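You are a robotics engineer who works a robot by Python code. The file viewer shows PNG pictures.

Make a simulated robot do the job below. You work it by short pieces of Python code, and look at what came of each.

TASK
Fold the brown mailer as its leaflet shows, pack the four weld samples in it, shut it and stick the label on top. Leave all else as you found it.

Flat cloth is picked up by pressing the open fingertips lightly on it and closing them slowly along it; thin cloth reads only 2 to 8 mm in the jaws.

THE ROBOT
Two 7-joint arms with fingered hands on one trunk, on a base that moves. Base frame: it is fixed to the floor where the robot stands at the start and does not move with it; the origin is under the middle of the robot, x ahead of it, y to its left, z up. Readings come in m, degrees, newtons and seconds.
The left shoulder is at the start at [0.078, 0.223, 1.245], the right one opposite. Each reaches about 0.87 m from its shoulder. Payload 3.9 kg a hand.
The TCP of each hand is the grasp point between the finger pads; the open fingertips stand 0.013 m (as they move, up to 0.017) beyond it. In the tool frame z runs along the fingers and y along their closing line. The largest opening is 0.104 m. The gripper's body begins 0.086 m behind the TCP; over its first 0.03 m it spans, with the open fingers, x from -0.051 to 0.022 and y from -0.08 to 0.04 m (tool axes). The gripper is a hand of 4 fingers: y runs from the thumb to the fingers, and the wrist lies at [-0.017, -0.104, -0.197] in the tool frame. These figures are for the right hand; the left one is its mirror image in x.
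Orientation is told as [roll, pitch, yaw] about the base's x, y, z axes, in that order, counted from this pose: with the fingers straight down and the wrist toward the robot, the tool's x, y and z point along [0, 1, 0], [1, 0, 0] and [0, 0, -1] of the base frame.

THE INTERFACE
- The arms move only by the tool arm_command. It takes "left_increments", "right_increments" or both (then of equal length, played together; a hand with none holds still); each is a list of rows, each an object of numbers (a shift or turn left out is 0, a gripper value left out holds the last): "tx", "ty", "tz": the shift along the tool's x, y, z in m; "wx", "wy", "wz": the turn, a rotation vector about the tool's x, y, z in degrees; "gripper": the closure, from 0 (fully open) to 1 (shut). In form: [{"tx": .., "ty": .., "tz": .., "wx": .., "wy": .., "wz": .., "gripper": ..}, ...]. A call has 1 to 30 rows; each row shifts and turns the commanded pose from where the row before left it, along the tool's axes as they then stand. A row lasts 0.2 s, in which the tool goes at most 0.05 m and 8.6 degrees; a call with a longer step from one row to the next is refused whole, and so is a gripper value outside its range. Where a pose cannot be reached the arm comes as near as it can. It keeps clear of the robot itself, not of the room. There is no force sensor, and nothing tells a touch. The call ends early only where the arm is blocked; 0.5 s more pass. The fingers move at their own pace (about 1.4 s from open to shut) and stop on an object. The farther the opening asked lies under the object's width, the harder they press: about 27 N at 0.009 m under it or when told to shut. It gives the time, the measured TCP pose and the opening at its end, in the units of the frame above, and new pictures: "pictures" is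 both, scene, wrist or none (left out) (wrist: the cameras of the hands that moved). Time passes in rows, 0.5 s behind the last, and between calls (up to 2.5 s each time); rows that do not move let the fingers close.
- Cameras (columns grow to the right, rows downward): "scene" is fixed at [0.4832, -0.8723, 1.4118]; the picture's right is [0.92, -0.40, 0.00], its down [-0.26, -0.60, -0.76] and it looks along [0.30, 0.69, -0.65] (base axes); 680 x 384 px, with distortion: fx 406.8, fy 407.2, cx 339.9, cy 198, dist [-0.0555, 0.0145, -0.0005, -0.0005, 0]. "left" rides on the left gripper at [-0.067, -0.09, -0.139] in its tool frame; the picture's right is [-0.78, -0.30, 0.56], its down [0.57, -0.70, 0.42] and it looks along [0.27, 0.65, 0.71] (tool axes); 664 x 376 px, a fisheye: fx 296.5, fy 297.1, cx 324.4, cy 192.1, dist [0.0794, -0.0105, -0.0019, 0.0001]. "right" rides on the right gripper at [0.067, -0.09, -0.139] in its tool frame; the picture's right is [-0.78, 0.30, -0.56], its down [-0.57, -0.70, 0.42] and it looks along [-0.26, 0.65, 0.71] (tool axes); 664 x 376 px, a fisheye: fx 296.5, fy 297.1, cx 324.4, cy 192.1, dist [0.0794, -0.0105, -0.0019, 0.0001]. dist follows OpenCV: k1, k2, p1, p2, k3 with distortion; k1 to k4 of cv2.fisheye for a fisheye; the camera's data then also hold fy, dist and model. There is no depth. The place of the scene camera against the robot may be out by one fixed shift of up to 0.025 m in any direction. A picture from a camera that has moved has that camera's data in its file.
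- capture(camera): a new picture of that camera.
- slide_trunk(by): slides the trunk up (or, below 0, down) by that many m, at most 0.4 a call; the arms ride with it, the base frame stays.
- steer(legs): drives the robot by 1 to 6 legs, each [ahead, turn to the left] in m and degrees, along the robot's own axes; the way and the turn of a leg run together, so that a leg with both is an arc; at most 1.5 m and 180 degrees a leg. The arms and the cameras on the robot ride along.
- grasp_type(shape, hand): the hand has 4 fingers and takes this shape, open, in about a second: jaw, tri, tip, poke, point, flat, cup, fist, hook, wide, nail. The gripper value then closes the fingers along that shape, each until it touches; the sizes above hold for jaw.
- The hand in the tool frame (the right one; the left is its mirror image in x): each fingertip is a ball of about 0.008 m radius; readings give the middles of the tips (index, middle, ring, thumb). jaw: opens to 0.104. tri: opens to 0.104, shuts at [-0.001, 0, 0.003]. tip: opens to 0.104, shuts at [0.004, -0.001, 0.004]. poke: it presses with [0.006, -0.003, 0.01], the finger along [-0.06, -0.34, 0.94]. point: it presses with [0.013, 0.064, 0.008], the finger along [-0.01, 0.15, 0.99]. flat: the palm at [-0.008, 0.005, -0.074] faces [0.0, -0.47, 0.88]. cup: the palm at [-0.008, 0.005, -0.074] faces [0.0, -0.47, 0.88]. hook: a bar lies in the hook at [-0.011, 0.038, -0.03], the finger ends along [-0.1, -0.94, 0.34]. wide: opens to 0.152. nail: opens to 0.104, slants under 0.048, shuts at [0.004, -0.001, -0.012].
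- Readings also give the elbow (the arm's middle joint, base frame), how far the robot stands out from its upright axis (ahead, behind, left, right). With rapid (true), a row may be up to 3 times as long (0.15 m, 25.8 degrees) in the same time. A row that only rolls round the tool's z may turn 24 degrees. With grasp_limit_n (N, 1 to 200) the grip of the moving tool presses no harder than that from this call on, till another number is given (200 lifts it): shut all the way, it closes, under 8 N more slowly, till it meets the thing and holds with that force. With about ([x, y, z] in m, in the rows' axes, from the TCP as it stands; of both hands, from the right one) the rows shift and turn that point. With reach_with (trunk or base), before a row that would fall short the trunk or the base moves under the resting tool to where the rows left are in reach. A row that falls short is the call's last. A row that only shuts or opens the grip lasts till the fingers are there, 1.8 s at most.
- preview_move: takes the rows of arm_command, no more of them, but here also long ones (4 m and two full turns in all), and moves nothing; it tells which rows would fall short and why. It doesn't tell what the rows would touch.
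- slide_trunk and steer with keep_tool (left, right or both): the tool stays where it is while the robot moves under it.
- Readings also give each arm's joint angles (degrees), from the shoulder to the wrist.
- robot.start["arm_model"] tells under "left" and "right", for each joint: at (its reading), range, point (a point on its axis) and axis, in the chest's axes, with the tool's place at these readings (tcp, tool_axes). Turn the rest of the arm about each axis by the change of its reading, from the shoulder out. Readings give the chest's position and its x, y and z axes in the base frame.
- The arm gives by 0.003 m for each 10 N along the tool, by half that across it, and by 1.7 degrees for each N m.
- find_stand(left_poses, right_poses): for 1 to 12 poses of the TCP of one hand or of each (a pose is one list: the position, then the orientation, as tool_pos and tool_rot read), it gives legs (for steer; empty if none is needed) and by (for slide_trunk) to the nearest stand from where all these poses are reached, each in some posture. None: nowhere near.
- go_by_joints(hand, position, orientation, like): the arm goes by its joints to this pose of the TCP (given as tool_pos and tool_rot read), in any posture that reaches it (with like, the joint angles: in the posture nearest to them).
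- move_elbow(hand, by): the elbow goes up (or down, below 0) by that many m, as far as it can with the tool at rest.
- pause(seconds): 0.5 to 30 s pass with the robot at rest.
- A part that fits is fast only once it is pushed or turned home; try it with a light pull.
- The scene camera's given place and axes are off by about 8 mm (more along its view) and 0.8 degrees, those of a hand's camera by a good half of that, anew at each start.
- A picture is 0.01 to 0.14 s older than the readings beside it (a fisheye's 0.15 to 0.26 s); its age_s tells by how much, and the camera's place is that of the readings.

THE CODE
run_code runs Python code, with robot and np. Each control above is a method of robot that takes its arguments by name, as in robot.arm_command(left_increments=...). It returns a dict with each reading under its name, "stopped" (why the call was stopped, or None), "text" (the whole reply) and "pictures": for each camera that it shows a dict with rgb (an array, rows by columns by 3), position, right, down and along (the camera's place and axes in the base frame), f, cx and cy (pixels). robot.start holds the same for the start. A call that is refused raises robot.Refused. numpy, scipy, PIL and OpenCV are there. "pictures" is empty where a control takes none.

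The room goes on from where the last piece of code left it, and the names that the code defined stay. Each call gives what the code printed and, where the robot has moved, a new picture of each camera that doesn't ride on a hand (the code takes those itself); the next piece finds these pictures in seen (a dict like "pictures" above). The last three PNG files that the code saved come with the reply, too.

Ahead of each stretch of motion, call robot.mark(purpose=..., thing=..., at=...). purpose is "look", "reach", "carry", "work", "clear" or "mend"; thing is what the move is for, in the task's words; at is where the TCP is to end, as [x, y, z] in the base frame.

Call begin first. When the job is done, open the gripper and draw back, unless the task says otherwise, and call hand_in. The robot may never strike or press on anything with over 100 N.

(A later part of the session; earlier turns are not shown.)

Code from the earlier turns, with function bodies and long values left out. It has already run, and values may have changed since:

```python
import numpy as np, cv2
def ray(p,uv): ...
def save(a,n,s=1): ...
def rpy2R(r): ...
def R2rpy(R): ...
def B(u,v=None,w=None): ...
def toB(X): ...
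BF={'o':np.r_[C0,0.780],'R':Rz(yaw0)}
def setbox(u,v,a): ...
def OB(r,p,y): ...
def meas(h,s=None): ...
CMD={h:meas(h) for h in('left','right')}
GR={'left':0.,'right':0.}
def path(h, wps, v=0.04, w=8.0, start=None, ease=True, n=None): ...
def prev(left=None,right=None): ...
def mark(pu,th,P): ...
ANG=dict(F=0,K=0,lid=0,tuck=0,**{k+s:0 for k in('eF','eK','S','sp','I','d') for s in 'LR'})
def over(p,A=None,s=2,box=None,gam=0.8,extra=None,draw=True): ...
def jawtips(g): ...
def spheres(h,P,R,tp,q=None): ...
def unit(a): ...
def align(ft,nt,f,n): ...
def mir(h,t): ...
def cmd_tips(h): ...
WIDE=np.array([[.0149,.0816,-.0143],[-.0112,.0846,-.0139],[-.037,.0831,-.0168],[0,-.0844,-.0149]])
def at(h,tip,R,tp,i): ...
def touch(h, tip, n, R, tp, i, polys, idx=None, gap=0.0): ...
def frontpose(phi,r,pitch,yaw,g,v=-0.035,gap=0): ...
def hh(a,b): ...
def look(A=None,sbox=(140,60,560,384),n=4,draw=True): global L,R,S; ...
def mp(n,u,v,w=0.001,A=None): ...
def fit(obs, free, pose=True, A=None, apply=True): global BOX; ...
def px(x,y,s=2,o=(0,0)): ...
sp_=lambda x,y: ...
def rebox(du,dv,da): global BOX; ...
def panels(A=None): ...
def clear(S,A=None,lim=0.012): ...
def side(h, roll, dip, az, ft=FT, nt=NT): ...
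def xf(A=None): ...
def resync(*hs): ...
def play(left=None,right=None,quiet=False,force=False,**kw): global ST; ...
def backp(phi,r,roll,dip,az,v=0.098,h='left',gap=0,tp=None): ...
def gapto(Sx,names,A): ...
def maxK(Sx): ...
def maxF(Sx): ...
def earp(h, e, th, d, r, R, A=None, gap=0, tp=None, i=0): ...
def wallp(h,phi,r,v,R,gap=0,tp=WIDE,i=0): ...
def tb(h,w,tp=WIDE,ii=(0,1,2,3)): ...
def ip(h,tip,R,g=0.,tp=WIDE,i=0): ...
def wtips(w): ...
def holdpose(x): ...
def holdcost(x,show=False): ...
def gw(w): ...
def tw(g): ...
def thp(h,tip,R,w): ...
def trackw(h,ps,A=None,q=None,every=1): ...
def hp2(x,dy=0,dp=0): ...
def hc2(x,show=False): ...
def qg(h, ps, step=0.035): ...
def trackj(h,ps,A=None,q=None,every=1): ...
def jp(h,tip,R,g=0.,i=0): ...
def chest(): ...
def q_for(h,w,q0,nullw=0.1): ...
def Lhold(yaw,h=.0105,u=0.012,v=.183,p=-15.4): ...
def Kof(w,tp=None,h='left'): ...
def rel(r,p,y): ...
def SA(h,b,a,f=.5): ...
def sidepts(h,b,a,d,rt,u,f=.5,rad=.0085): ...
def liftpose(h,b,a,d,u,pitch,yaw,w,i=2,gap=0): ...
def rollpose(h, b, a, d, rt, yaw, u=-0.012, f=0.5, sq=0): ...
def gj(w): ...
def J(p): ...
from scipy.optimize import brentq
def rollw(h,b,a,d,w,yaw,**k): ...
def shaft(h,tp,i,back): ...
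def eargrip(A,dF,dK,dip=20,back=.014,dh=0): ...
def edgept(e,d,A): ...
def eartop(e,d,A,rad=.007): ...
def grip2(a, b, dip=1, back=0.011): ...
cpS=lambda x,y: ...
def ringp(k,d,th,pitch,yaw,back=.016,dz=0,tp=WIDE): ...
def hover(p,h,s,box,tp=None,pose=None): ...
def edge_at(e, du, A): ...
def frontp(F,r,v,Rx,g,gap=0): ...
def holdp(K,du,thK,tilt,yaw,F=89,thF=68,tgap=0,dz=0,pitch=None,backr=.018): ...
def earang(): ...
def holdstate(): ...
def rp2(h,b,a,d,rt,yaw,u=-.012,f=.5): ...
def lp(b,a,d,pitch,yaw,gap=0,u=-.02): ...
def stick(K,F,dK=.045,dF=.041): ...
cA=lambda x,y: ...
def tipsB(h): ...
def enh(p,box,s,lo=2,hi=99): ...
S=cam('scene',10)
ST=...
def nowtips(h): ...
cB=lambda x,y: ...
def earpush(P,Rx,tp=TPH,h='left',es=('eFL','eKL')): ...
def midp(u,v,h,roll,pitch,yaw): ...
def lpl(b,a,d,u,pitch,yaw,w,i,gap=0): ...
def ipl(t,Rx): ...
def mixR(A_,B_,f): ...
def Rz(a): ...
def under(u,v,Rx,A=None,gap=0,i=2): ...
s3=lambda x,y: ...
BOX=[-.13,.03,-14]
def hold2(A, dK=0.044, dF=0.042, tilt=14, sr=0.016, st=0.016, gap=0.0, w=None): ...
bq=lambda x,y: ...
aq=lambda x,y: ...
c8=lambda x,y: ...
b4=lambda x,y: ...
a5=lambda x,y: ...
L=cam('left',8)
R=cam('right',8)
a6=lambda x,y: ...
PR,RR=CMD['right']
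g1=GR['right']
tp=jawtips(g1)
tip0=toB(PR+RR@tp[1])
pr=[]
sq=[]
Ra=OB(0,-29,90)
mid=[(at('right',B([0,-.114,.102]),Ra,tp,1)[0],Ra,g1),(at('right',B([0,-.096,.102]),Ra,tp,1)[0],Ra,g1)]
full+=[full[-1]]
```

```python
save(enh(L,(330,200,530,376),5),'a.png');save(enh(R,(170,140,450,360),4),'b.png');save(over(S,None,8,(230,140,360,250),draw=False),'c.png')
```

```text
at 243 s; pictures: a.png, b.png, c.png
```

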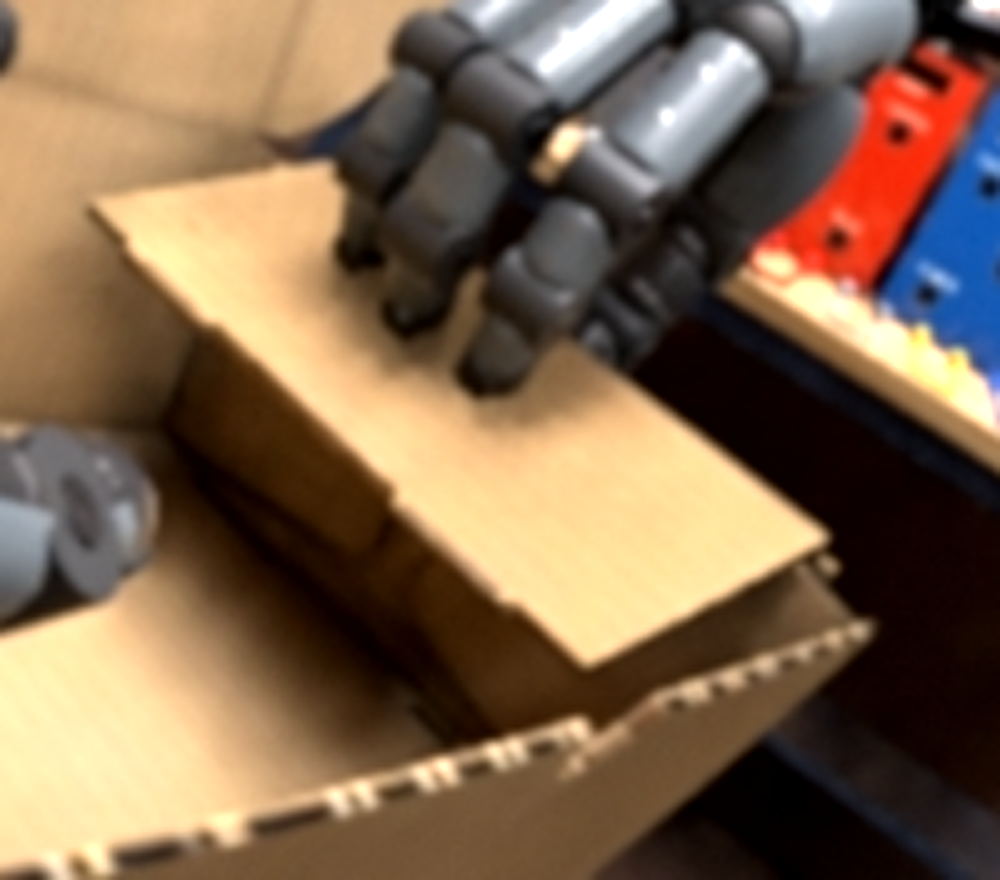

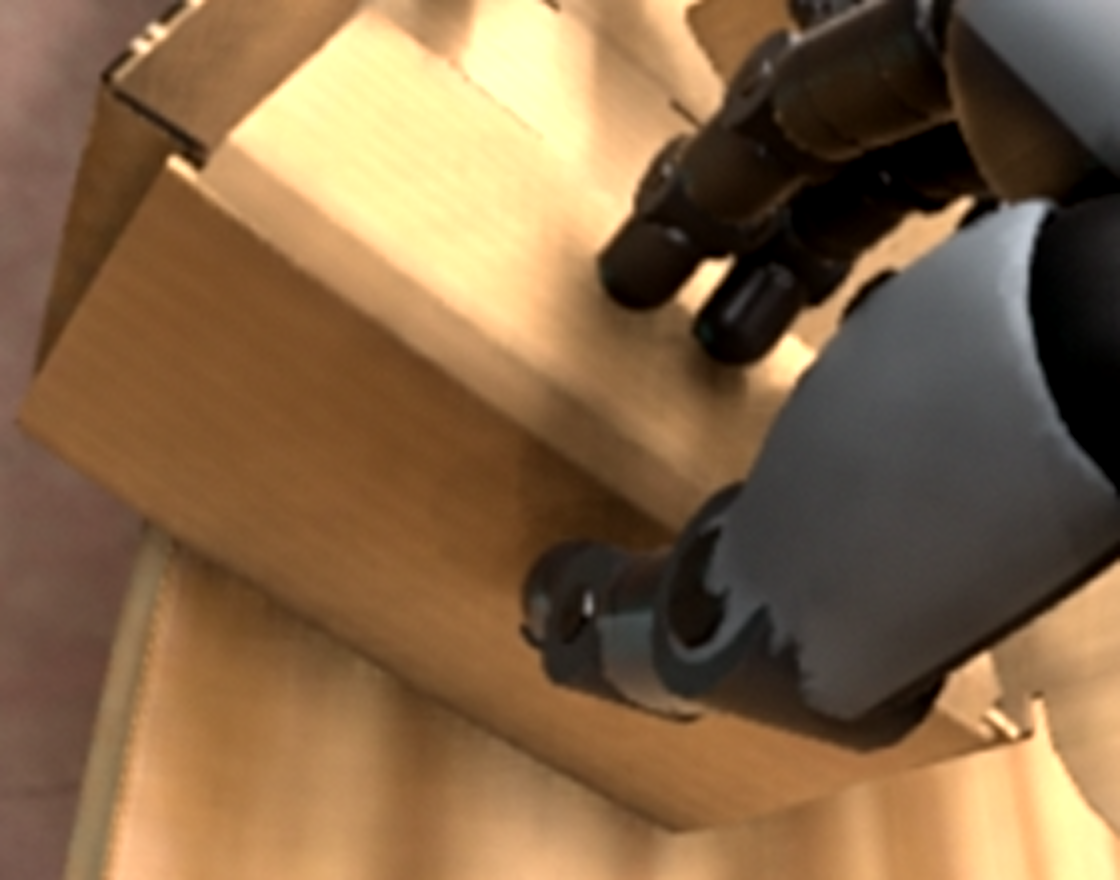

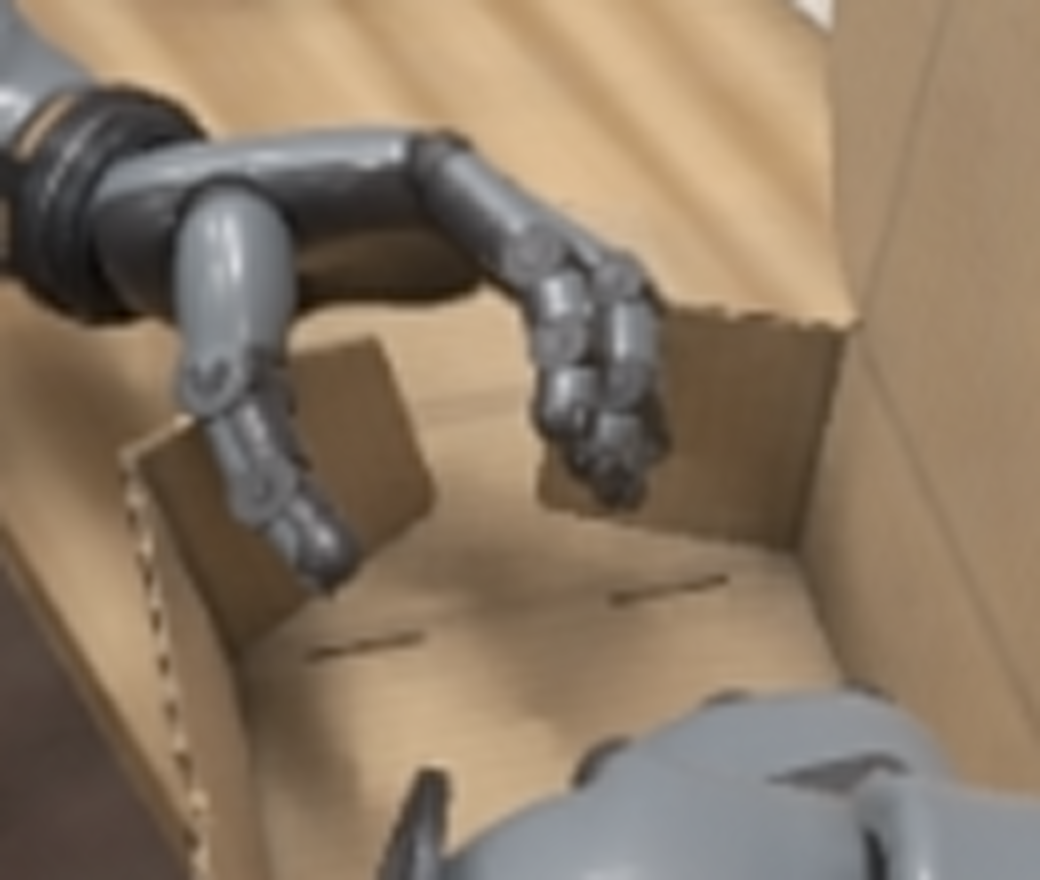

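```python
a5=lambda x,y:px(x,y,5,(330,200));b4=lambda x,y:px(x,y,4,(170,140))
fit([(S,c8(238,650),'floor',-.0805,.1205,.003),(S,c8(798,552),'floor',.0805,.1205,.003),(S,c8(125,458),'F',-.162,.12,0.0015),(S,c8(850,328),'K',.162,.12,.003),(S,c8(308,660),'floor',-.0585,.1167,.003),(S,c8(425,636),'floor',-.0255,.1167,.003),(S,c8(610,603),'floor',.0255,.1167,.003),(S,c8(728,577),'floor',.0585,.1167,.003),
(R,b4(18,420),'SR',-.081,-.1235,0),(R,b4(168,157),'SR',-.081,-.206,0),(R,b4(680,830),'SR',.081,-.1235,0),(R,b4(103,78),'F',-.162,-.12,0),(R,b4(230,135),'IR',-.077,-.213,0),(R,b4(367,10),'IR',-.074,-.293,0),
(L,a5(90,203),'IR',.074,-.293,0),(L,a5(590,665),'IR',-.074,-.293,0),(L,a5(830,535),'IR',-.077,-.213,0),(L,a5(872,627),'F',-.162,-.12,0),(L,a5(263,137),'K',.162,-.112,.003),
(S,c8(375,338),'eFL',-.144,.194),(S,c8(435,495),'eFL',-.086,.194),(S,c8(540,497),'eKL',.086,.194),(S,sp_(682,65),'tuck',.392,.092),(S,sp_(829,546),'dR',.282,-.186)],['F','K','eFL','eKL','SR','spR','IR','lid'])
print(tipsB('right'),tipsB('left'));holdstate();look()
```

```text
box [ -0.1173   0.07   -16.2737] {'F': 81.4, 'K': 82.1, 'eFL': 63.3, 'eKL': 70.6, 'SR': 89.6, 'spR': -6.0, 'IR': 114.4, 'lid': -5.4} res [-2.4  0.9  0.3 -0.4 -0.1 -2.4 -1.3 -1.6 -0.6 -1.1 -0.  -0.9 -0.1 -1.1 -0.2 -0.6 -2.7  1.1  0.8  0.8  0.3  3.7  0.6 -0.7 -1.   0.3  0.6 -0.5 -0.9 -0.  -0.4
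  0.6 -0.5  0.4 -2.2  2.8 -4.5  3.7  0.9 -0.4 -0.3 -0.4 -0.6 -0.2  1.5  0.2 -2.4  0.4]
[[-0.0121 -0.0847  0.0862]
 [ 0.0092 -0.0816  0.0872]
 [ 0.0299 -0.0849  0.091 ]
 [ 0.0007 -0.1437  0.0745]] [[ 0.0085  0.0613  0.1158]
 [ 0.0168  0.0674  0.0973]
 [ 0.0237  0.0769  0.0795]
 [-0.0497  0.0645  0.0828]]
eKL axis to edge 0.0196 at mm from tip 54 d 53
eFL axis to edge 0.0298 at mm from tip 54 d 37
at 243 s; pictures: l.png, r.png, s.png
```

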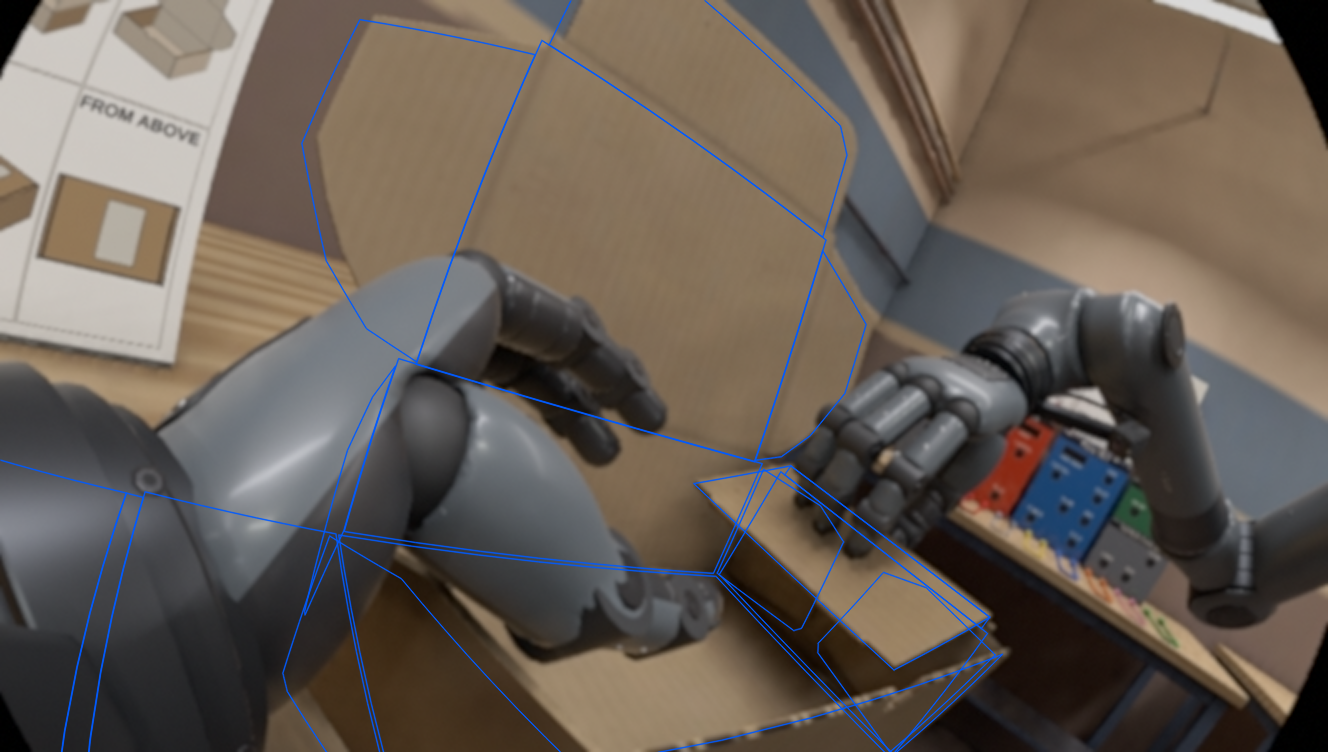

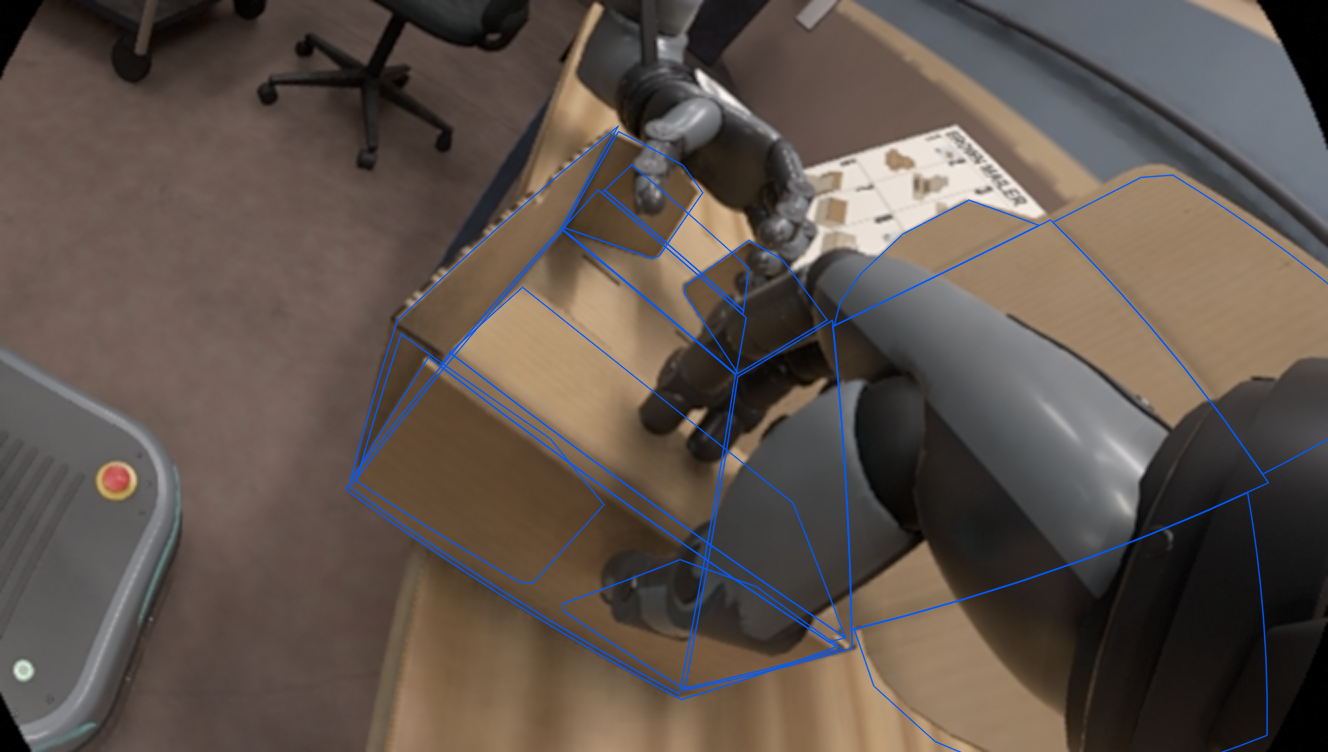

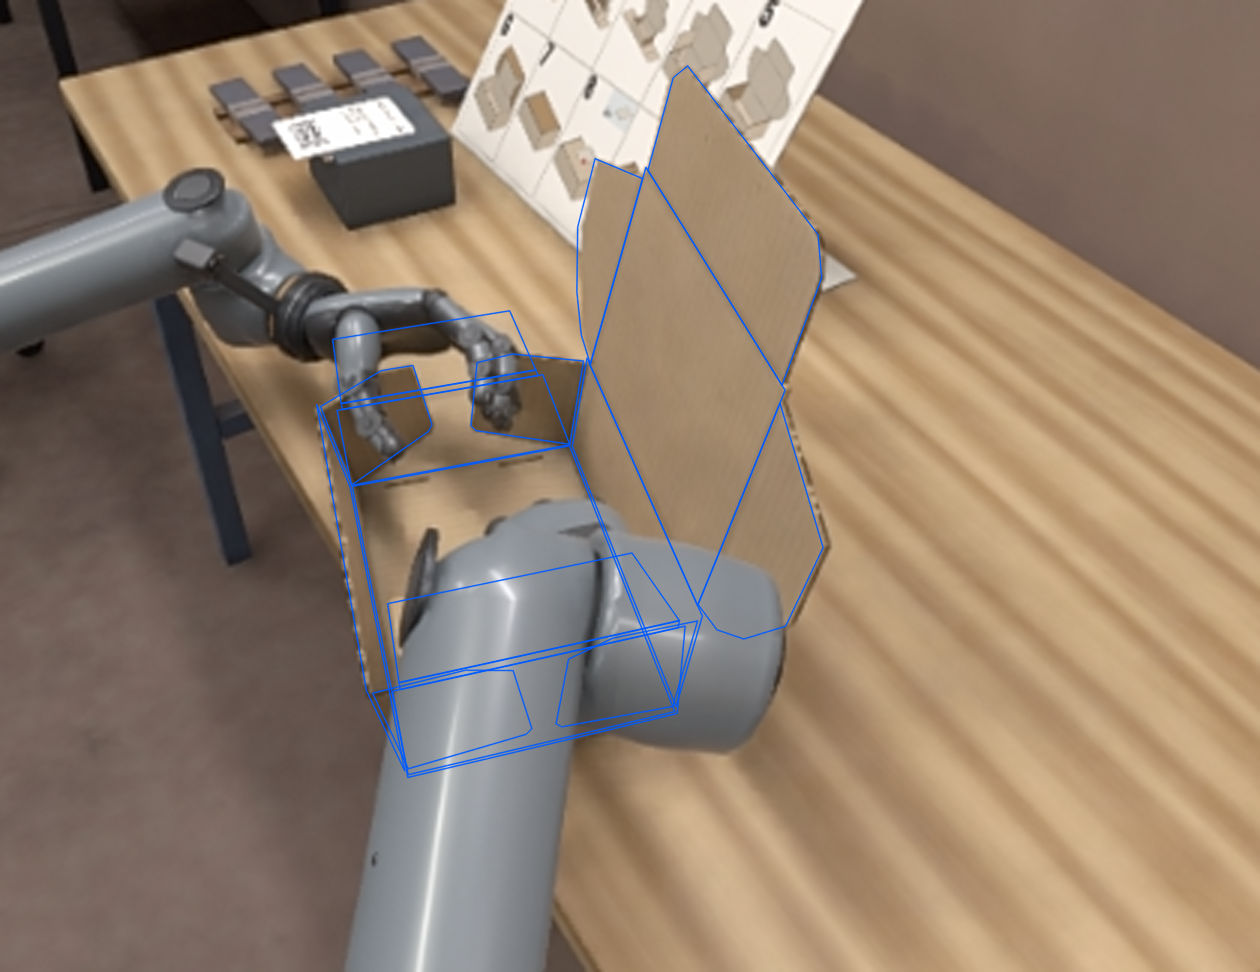

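```python
Pq,Rq=meas('right');rel=(Rq.T@(R['position']-Pq),Rq.T@np.c_[R['right'],R['down'],R['along']])
def camat(P,Rm):
    c=dict(R);c['position']=np.array(P)+Rm@rel[0];M=Rm@rel[1];c['right'],c['down'],c['along']=M.T;return c
B1=list(BOX)
st={'J':([-0.131,0.0272,-13.4],([0.6147,-0.516,0.8375],rpy2R([-1.1,-8.1,85.6])),5,(170,120),[(345,283),(385,305),(435,255)]),
'P':([-0.1223,0.0495,-14.32],([0.617,-0.5127,0.8211],rpy2R([-0.2,-0.6,84.8])),4,(190,100),[(300,158),(335,175),(363,135)]),
'N':([-0.1223,0.0495,-14.32],None,6,(200,130),[(232,262),(277,272),(312,232)]),
'Q':(B1,(Pq,Rq),4,(170,140),[(168,157),(203,170),(230,135)])}
for k,(bx,pose,s,o,pp) in st.items():
    setbox(*bx)
    if pose is None: pose=(B([-.01,-.1449,.1004]),OB(0,-1,90))
    c=camat(*pose);C=toB(c['position']);out=[]
    for q in pp:
        d=np.ravel(ray(c,px(*q,s,o)))@BF['R'];out.append(np.degrees(np.arctan2(d[1],-d[2])))
    D=np.hypot(-.123-C[1],.088-C[2]);print(k,'cam',C,'angles from vertical',np.round(out,2),'D %.3f'%D,'band mm %.2f'%(D*np.radians(out[2]-out[1])*1000),'edge mm %.2f'%(D*np.radians(out[1]-out[0])*1000))
setbox(*B1)
```

```text
J cam [-0.0865 -0.2124  0.1837] angles from vertical [42.48 42.7  45.36] D 0.131 band mm 6.08 edge mm 0.49
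P cam [-0.0832 -0.2156  0.1814] angles from vertical [43.56 43.91 46.23] D 0.132 band mm 5.33 edge mm 0.80
N cam [-0.0815 -0.2355  0.2403] angles from vertical [35.8  36.37 38.04] D 0.189 band mm 5.53 edge mm 1.89
Q cam [-0.0698 -0.2362  0.2018] angles from vertical [43.2  43.72 45.8 ] D 0.161 band mm 5.82 edge mm 1.45
at 243 s; pictures: none, as the robot has not moved
```

```python
ANG.update(SA('right',89.6,108,.3))
print('now',tipsB('right'),R2rpy(BF['R'].T@CMD['right'][1]),GR)
for a in(108,116):
    P,Rx,w=rollpose('right',89.5,a,.039,.064,91,u=-.012,f=.3);pe=(P,Rx,gj(w));print(a,toB(P),R2rpy(BF['R'].T@Rx),round(w,4),tb('right',pe,jawtips(gj(w)),(0,3)))
pr=qg('right',path('right',[pe],v=.003,n=4))
PL,RL=CMD['left'];hv=hold2({},gap=.014,w=.082)
pl=qg('left',path('left',[(PL+[0,0,.02]+BF['R'][:,1]*.008,RL,GR['left']),(hv[0]+[0,0,.002]-BF['R'][:,1]*.012,hv[1],hv[2]),hv],v=.015))
trackw('left',pl);prev(pl,pr);
```

```text
now [[-0.0121 -0.0847  0.0862]
 [ 0.0092 -0.0816  0.0872]
 [ 0.0299 -0.0849  0.091 ]
 [ 0.0007 -0.1437  0.0745]] [ -1.     -12.3     92.2325] {'left': 0.6725028836440256, 'right': 0.6879340505939376}
108 [-0.0026 -0.1091  0.0803] [ -0.     -23.7082  91.    ] 0.0393 [[-0.012, -0.082, 0.088], [-0.002, -0.134, 0.067]]
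116 [-0.0028 -0.1091  0.0776] [  0.     -18.3718  91.    ] 0.0368 [[-0.012, -0.083, 0.082], [-0.002, -0.134, 0.067]]
0 [[0.008, 0.064, 0.123], [0.022, 0.079, 0.086], [-0.051, 0.068, 0.091]] [ -8.  28.  -0. 113. 111. -57. -11.] e0.000 m30 eFL:3(#40)
1 [[0.008, 0.07, 0.134], [0.022, 0.085, 0.098], [-0.051, 0.074, 0.102]] [ -7.  26.   2. 114. 110. -58.  -9.] e0.000 m29 
2 [[0.015, 0.078, 0.138], [0.03, 0.092, 0.101], [-0.054, 0.085, 0.103]] [ -5.  26.   4. 111. 110. -63.  -7.] e0.000 m32 
3 [[0.026, 0.089, 0.142], [0.041, 0.103, 0.102], [-0.056, 0.102, 0.103]] [ -1.  26.   5. 107. 111. -69.  -6.] e0.000 m37 
4 [[0.031, 0.101, 0.142], [0.046, 0.114, 0.102], [-0.058, 0.118, 0.102]] [  2.  26.   7. 103. 112. -73.  -6.] e0.000 m40 eFL:12(#44)
5 [[0.031, 0.107, 0.141], [0.046, 0.121, 0.1], [-0.058, 0.124, 0.101]] [  2.  26.   8. 102. 112. -75.  -6.] e0.000 m40 eFL:10(#45) eKL:11(#32)
6 rows: every row is in reach
left fingertips at the last pose, as now bent (base frame): [[0.668, -0.261, 0.916], [0.676, -0.258, 0.897], [0.684, -0.25, 0.878], [0.611, -0.243, 0.886]]
right fingertips at the last pose, as now bent (base frame): [[0.617, -0.44, 0.864], [0.638, -0.441, 0.864], [0.659, -0.445, 0.868], [0.621, -0.503, 0.845]]
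at 243 s; pictures: scene
```

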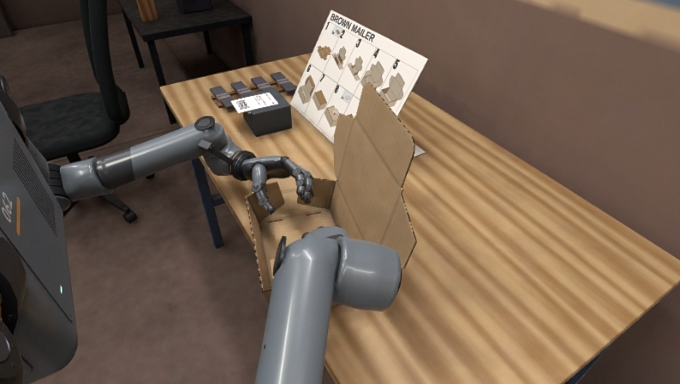

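```python
mark('mend','left ears of the mailer: take hold of them again',hv[0])
play(pl,pr)
print(tipsB('right'),tipsB('left'));ANG.update(SA('right',89.5,116,.3));look()
```

```text
left B [-0.0126  0.1178  0.1176] err mm [-0.9 -1.8  1.3] deg 0.2 w 0.0825 q [2.2, 34.5, 2.0, 101.6, 119.5, -67.7, -9.3]
right B [-0.0037 -0.1089  0.0784] err mm [-0.9  0.2  0.8] deg 1.1 w 0.0339 q [9.0, 49.0, -23.4, 131.5, 76.4, -59.2, -29.7]
[[-0.0127 -0.085   0.0817]
 [ 0.0072 -0.0842  0.0814]
 [ 0.0267 -0.0891  0.0848]
 [-0.0033 -0.1323  0.0677]] [[ 0.0304  0.1053  0.1423]
 [ 0.0365  0.1101  0.122 ]
 [ 0.0439  0.1179  0.1005]
 [-0.0598  0.121   0.1015]]
at 245 s; pictures: scene, l.png, r.png, s.png
```

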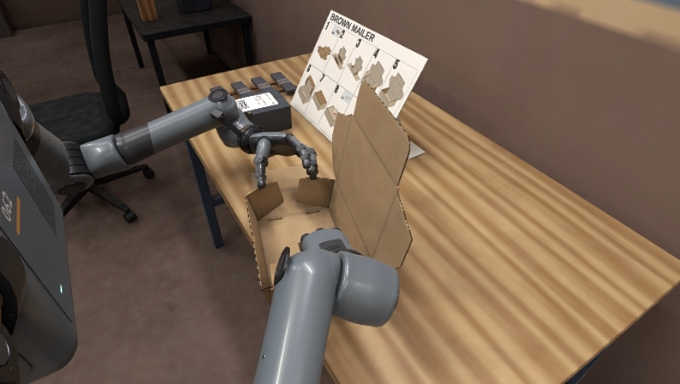

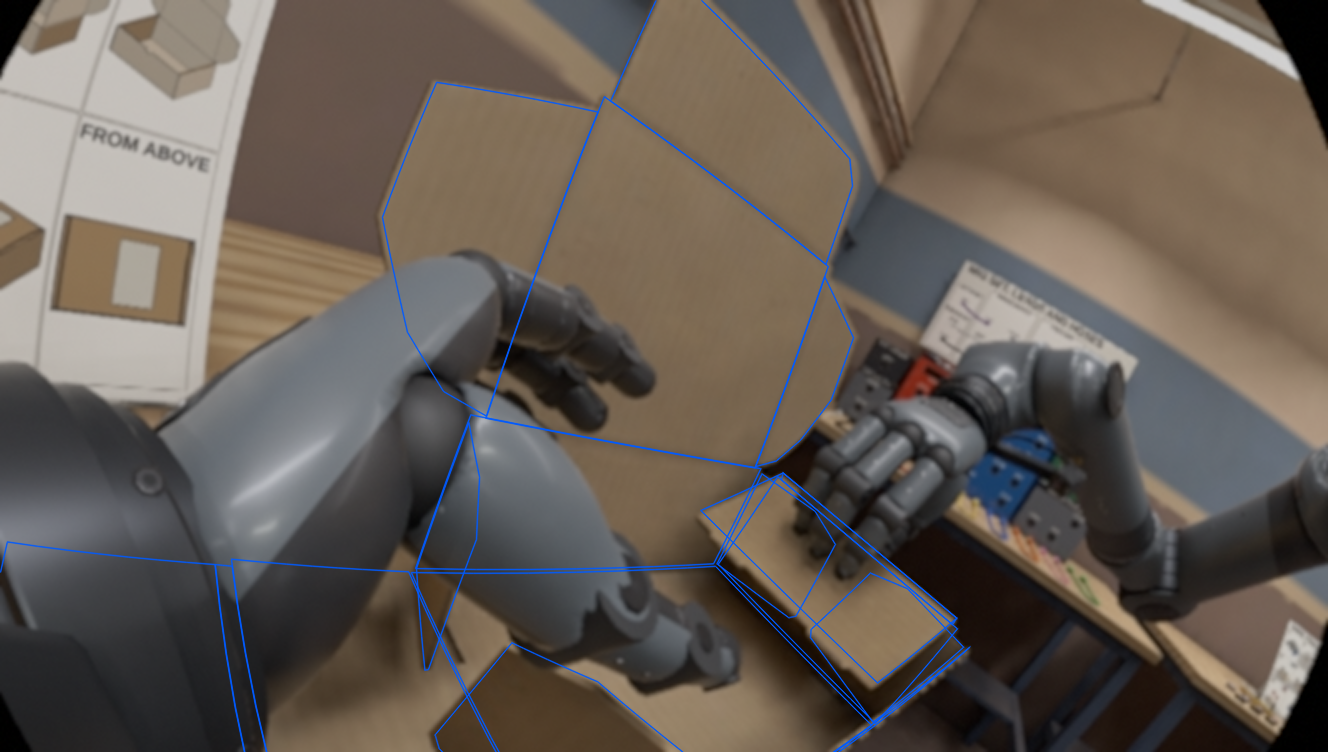

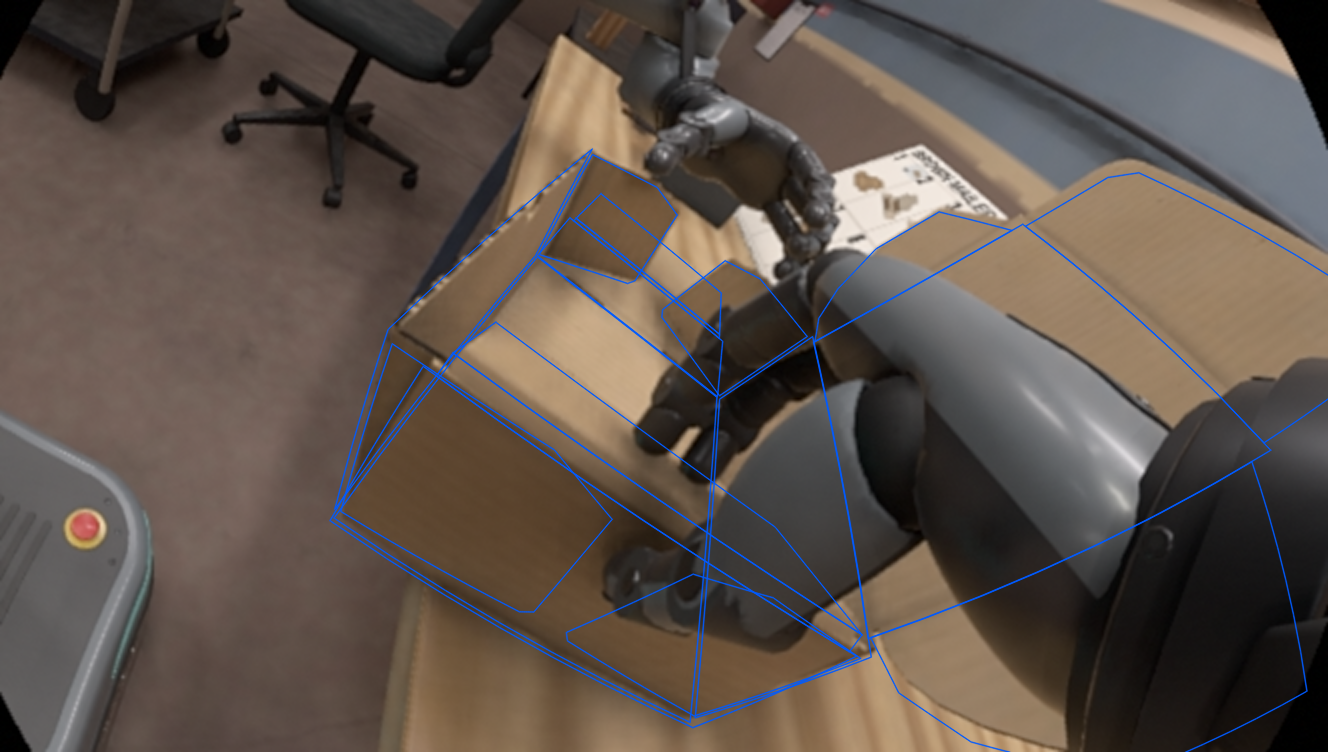

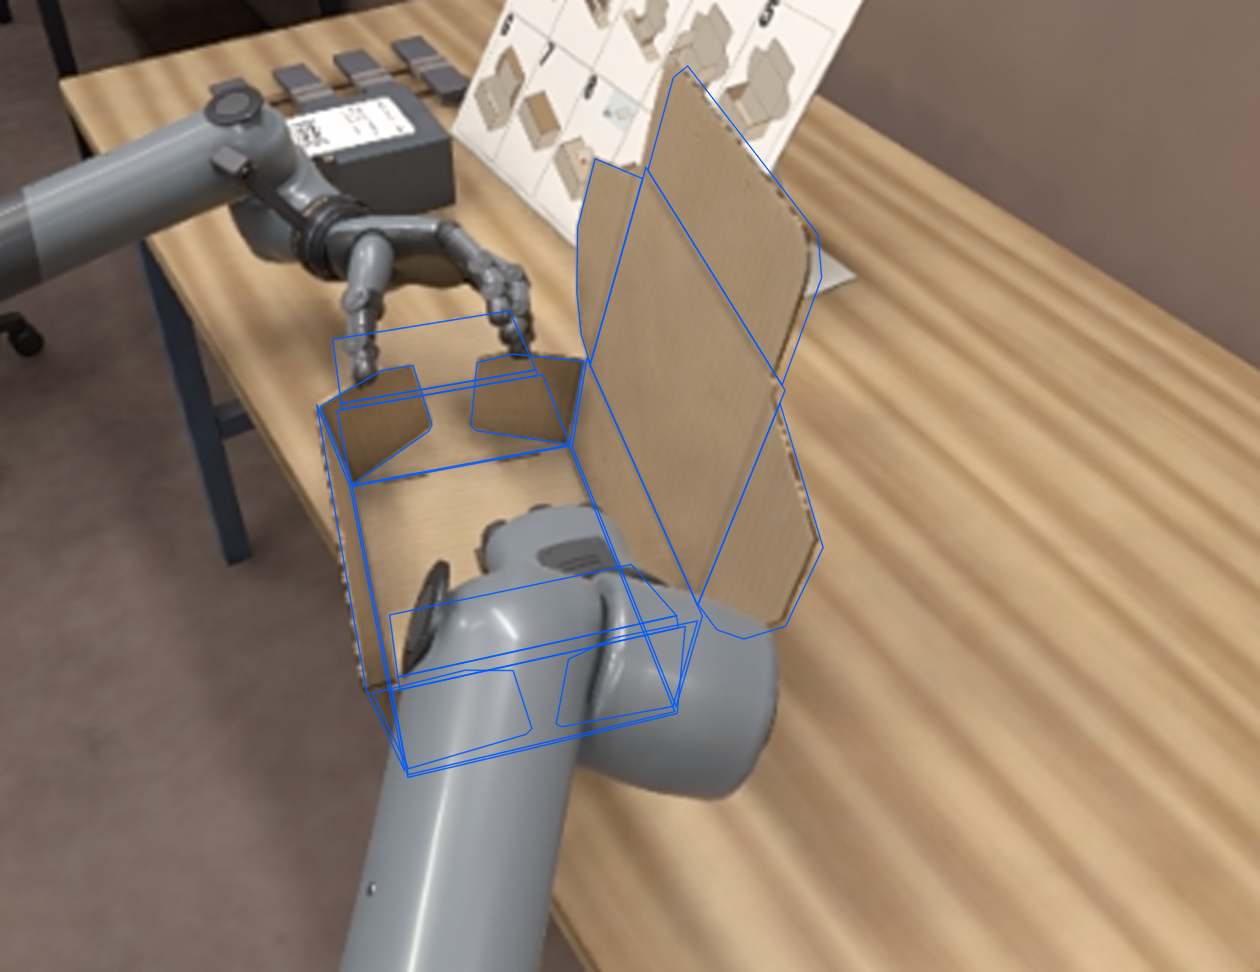

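```python
BOX[1]+=.0015;setbox(*BOX);ANG.update(K=82.8,F=81.5)
kw=dict(dK=.042,dF=.042,sr=.019,st=.015,tilt=12)
p0=hold2({},gap=-.0015,w=.082,**kw);print((1-hold2({},**kw)[2])*.152)
seq=[hold2({'F':f,'K':f+1},gap=-.002,**kw) for f in (83.5,85.5,87.5)]
print([ (np.round(toB(p[0]),4).tolist(),round((1-p[2])*.152,4)) for p in [p0]+seq])
pl=path('left',[p0],v=.008,n=3)+[p0]
for p in seq: pl+=[p,p]
pl+=[seq[-1]]*2
mark('work','left ears: draw the front and back walls of the mailer upright',seq[-1][0])
play(pl)
print(tipsB('right'),tipsB('left'));look({'F':87,'K':88})
```

```text
0.08186232729096793
[([-0.0121, 0.1192, 0.1011], 0.082), ([-0.0121, 0.1194, 0.0994], 0.0757), ([-0.0124, 0.1196, 0.0981], 0.0694), ([-0.0127, 0.1198, 0.0967], 0.0631)]
left B [-0.0127  0.1187  0.0996] err mm [ 0.  -1.1  2.9] deg 0.8 w 0.0485 q [5.5, 31.8, 1.6, 93.2, 122.2, -74.8, -16.1]
right B [-0.0038 -0.1095  0.0767] err mm [-1.5  1.  -0.9] deg 1.0 w 0.0356 q [9.2, 48.8, -23.4, 131.1, 76.8, -59.2, -29.8]
[[-0.0128 -0.0856  0.0801]
 [ 0.0067 -0.0838  0.0809]
 [ 0.0266 -0.0898  0.0829]
 [-0.0026 -0.1334  0.066 ]] [[ 0.0122  0.1073  0.1196]
 [ 0.0238  0.1112  0.1014]
 [ 0.0368  0.1163  0.0843]
 [-0.0383  0.1209  0.0896]]
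at 248 s; pictures: scene, l.png, r.png, s.png
```

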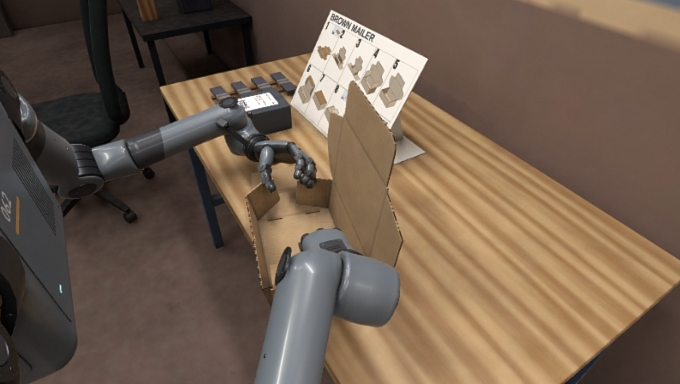

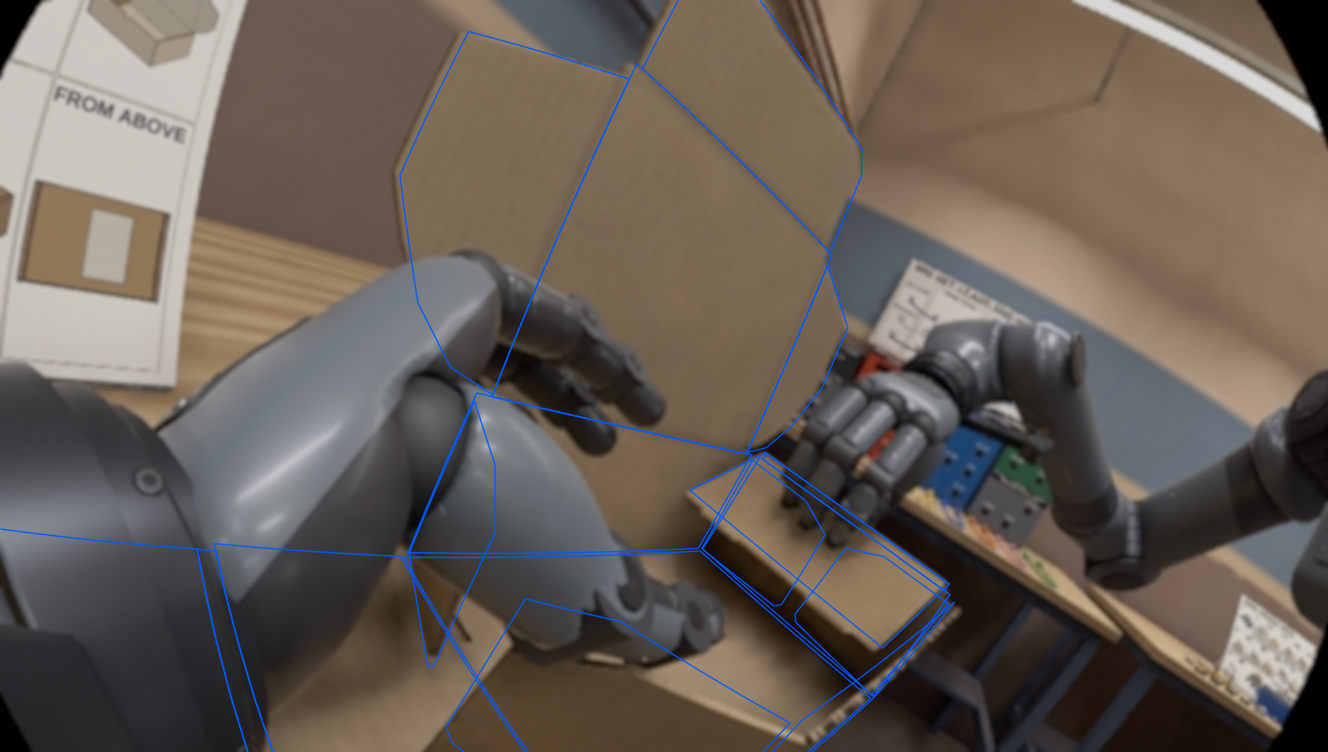

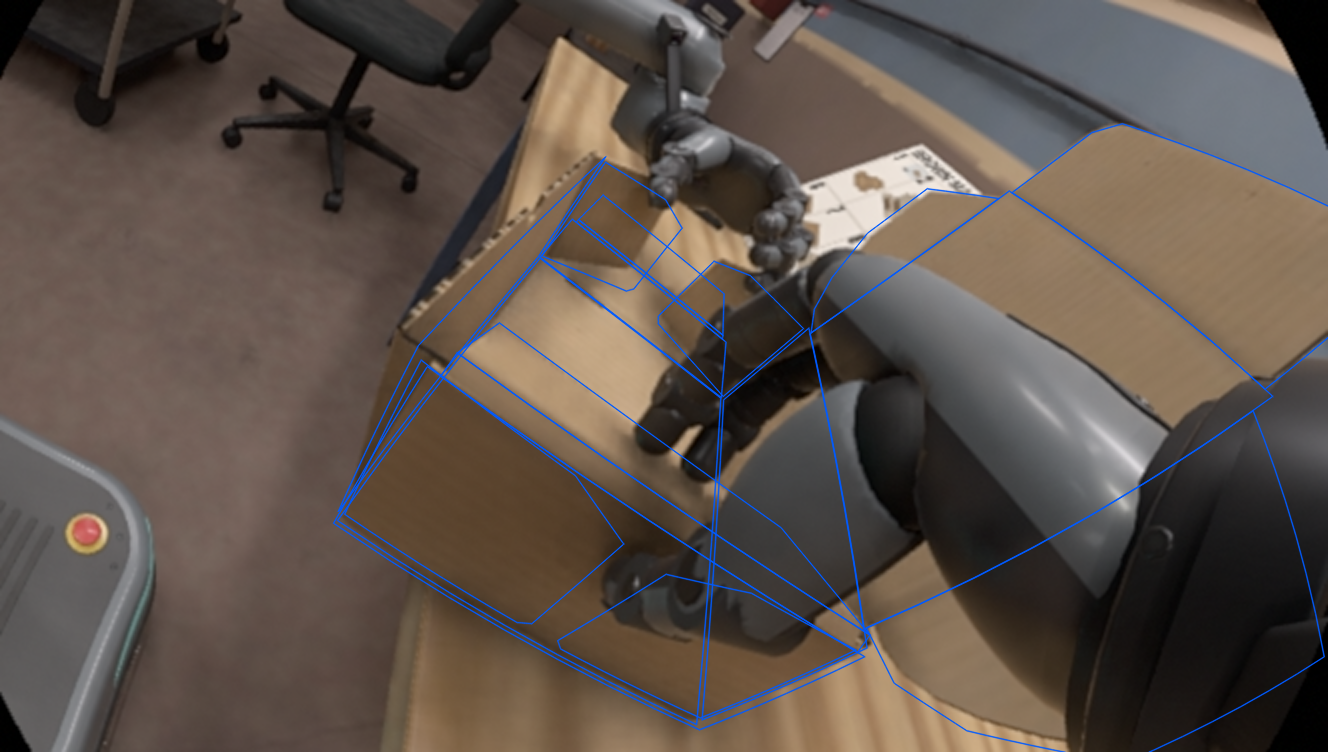

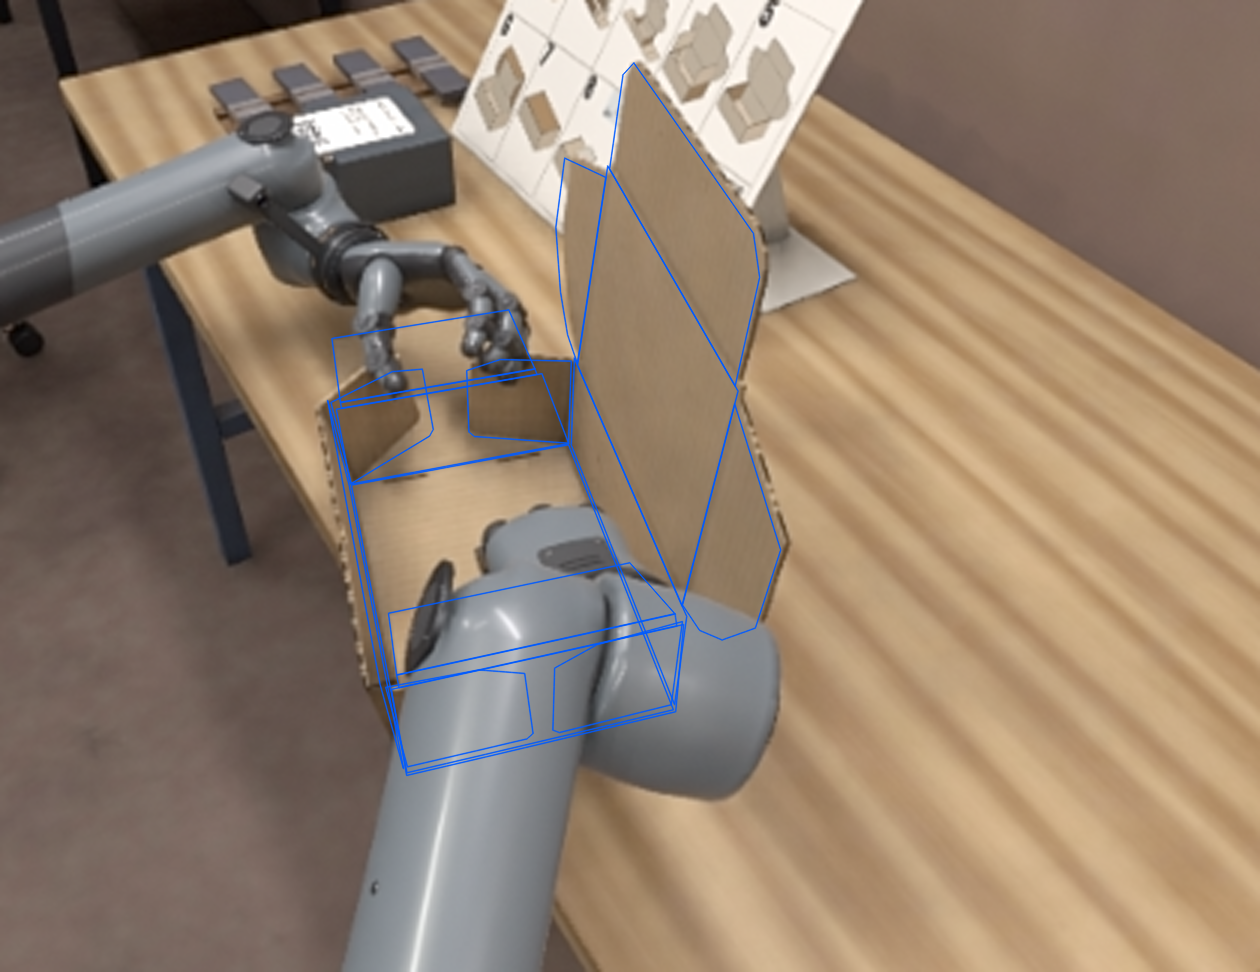

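```python
fit([(S,sp_(318,407),'F',-.162,.12,0.0015),(S,sp_(576,360),'K',.162,.12,.003),(S,sp_(570,443),'floor',.0805,.1205,.003),(S,sp_(384,481),'floor',-.0585,.1167,.003),(S,sp_(427,473),'floor',-.0255,.1167,.003),(S,sp_(498,461),'floor',.0255,.1167,.003),(S,sp_(541,453),'floor',.0585,.1167,.003),
(R,px(337,516),'SR',-.081,-.1235,0),(R,px(432,360),'SR',-.081,-.206,0),(R,px(399,324),'F',-.162,-.12,0),(R,px(597,152),'F',-.162,.12,0),(R,px(626,267),'eFL',-.086,.194),(S,sp_(417,413),'eFL',-.086,.194),(S,sp_(470,430),'eKL',.086,.194),(S,sp_(636,63),'tuck',.392,.092),(S,sp_(789,543),'dR',.282,-.186),(L,px(960,606),'F',-.162,-.12,0),(L,px(749,452),'K',.162,-.112,.003)],['F','K','eFL','eKL','SR','lid'])
def hold3(A,dK=.041,rF=.067,vF=.102,tilt=12,sr=.019,gap=0.,tgap=0.,w=None):
    # left ring finger on the back ear's top, thumb tip on the outside of the front wall
    a=eartop('eKL',dK,A,.0078+gap);X=xf(A)['F'];b=X[0]@[-.0805-rF,vF,-.0078-tgap]+X[1]
    def pts(w):
        tp=wtips(w);return mir('left',tp[2]+sr*unit(np.array([0,.15,-1.]))),mir('left',tp[3])
    if w is None: w=brentq(lambda w:np.linalg.norm(np.subtract(*pts(w)))-np.linalg.norm(a-b),.02,.152)
    pr,pt=pts(w)
    def fr(e,z): e=unit(e);z=unit(z-e*(z@e));return np.c_[e,z,np.cross(e,z)]
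    Rb=fr(a-b,np.array([0,-np.cos(np.radians(tilt)),-np.sin(np.radians(tilt))]))@fr(pr-pt,np.array([0,0,1.])).T
    return B(a-Rb@pr),BF['R']@Rb,gw(w)
for A,tg in (({'F':82,'K':83},.004),({'F':85,'K':85.5},0),({'F':88,'K':88},0)):
    p=hold3(A,tgap=tg);print(toB(p[0]),R2rpy(BF['R'].T@p[1]),(1-p[2])*.152,tb('left',p,tw(p[2])))
    print('  ',clear(spheres('left',p[0],p[1],tw(p[2])),A,.03))
print(toB(CMD['left'][0]),R2rpy(BF['R'].T@CMD['left'][1]),WIDE)
```

```text
box [ -0.1163   0.0738 -16.4696] {'F': 83.2, 'K': 87.0, 'eFL': 48.1, 'eKL': 71.6, 'SR': 90.7, 'lid': -5.3} res [ 0.7 -2.6 -0.7 -1.5 -0.4 -0.2 -0.4 -0.3  0.5 -0.4 -0.2 -0.7  0.1 -0.7 -1.2  2.  -0.2 -0.2  0.4  1.   0.3 -0.9  1.1  0.1 -1.1 -0.  -0.4 -0.1  1.3 -0.7 -2.1
  0.9  0.9  2.1 -2.1  0.6]
[-0.0313  0.0957  0.0919] [-77.9038 -19.9273   1.4136] 0.13749459999661134 [[0.034, 0.101, 0.132], [0.044, 0.106, 0.109], [0.051, 0.115, 0.086], [-0.104, 0.102, 0.067]]
   F:-7(#44) eFL:-6(#44) eKL:-5(#31)
[-0.03    0.1001  0.0926] [-77.8562 -20.19     1.6467] 0.12585108320630914 [[0.031, 0.101, 0.129], [0.04, 0.106, 0.107], [0.048, 0.115, 0.085], [-0.097, 0.102, 0.069]]
   F:-7(#44) eFL:-7(#44) eKL:-4(#31)
[-0.0304  0.1024  0.0925] [-77.8062 -20.2038   1.801 ] 0.11828131841439887 [[0.028, 0.101, 0.127], [0.037, 0.106, 0.105], [0.044, 0.115, 0.083], [-0.094, 0.102, 0.07]]
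   F:-6(#44) eFL:-6(#44) eKL:-4(#31)
[-0.0134  0.1173  0.0967] [-77.2883 -20.317  -10.8567] [[ 0.0149  0.0816 -0.0143]
 [-0.0112  0.0846 -0.0139]
 [-0.037   0.0831 -0.0168]
 [ 0.     -0.0844 -0.0149]]
at 248 s; pictures: none, as the robot has not moved
```

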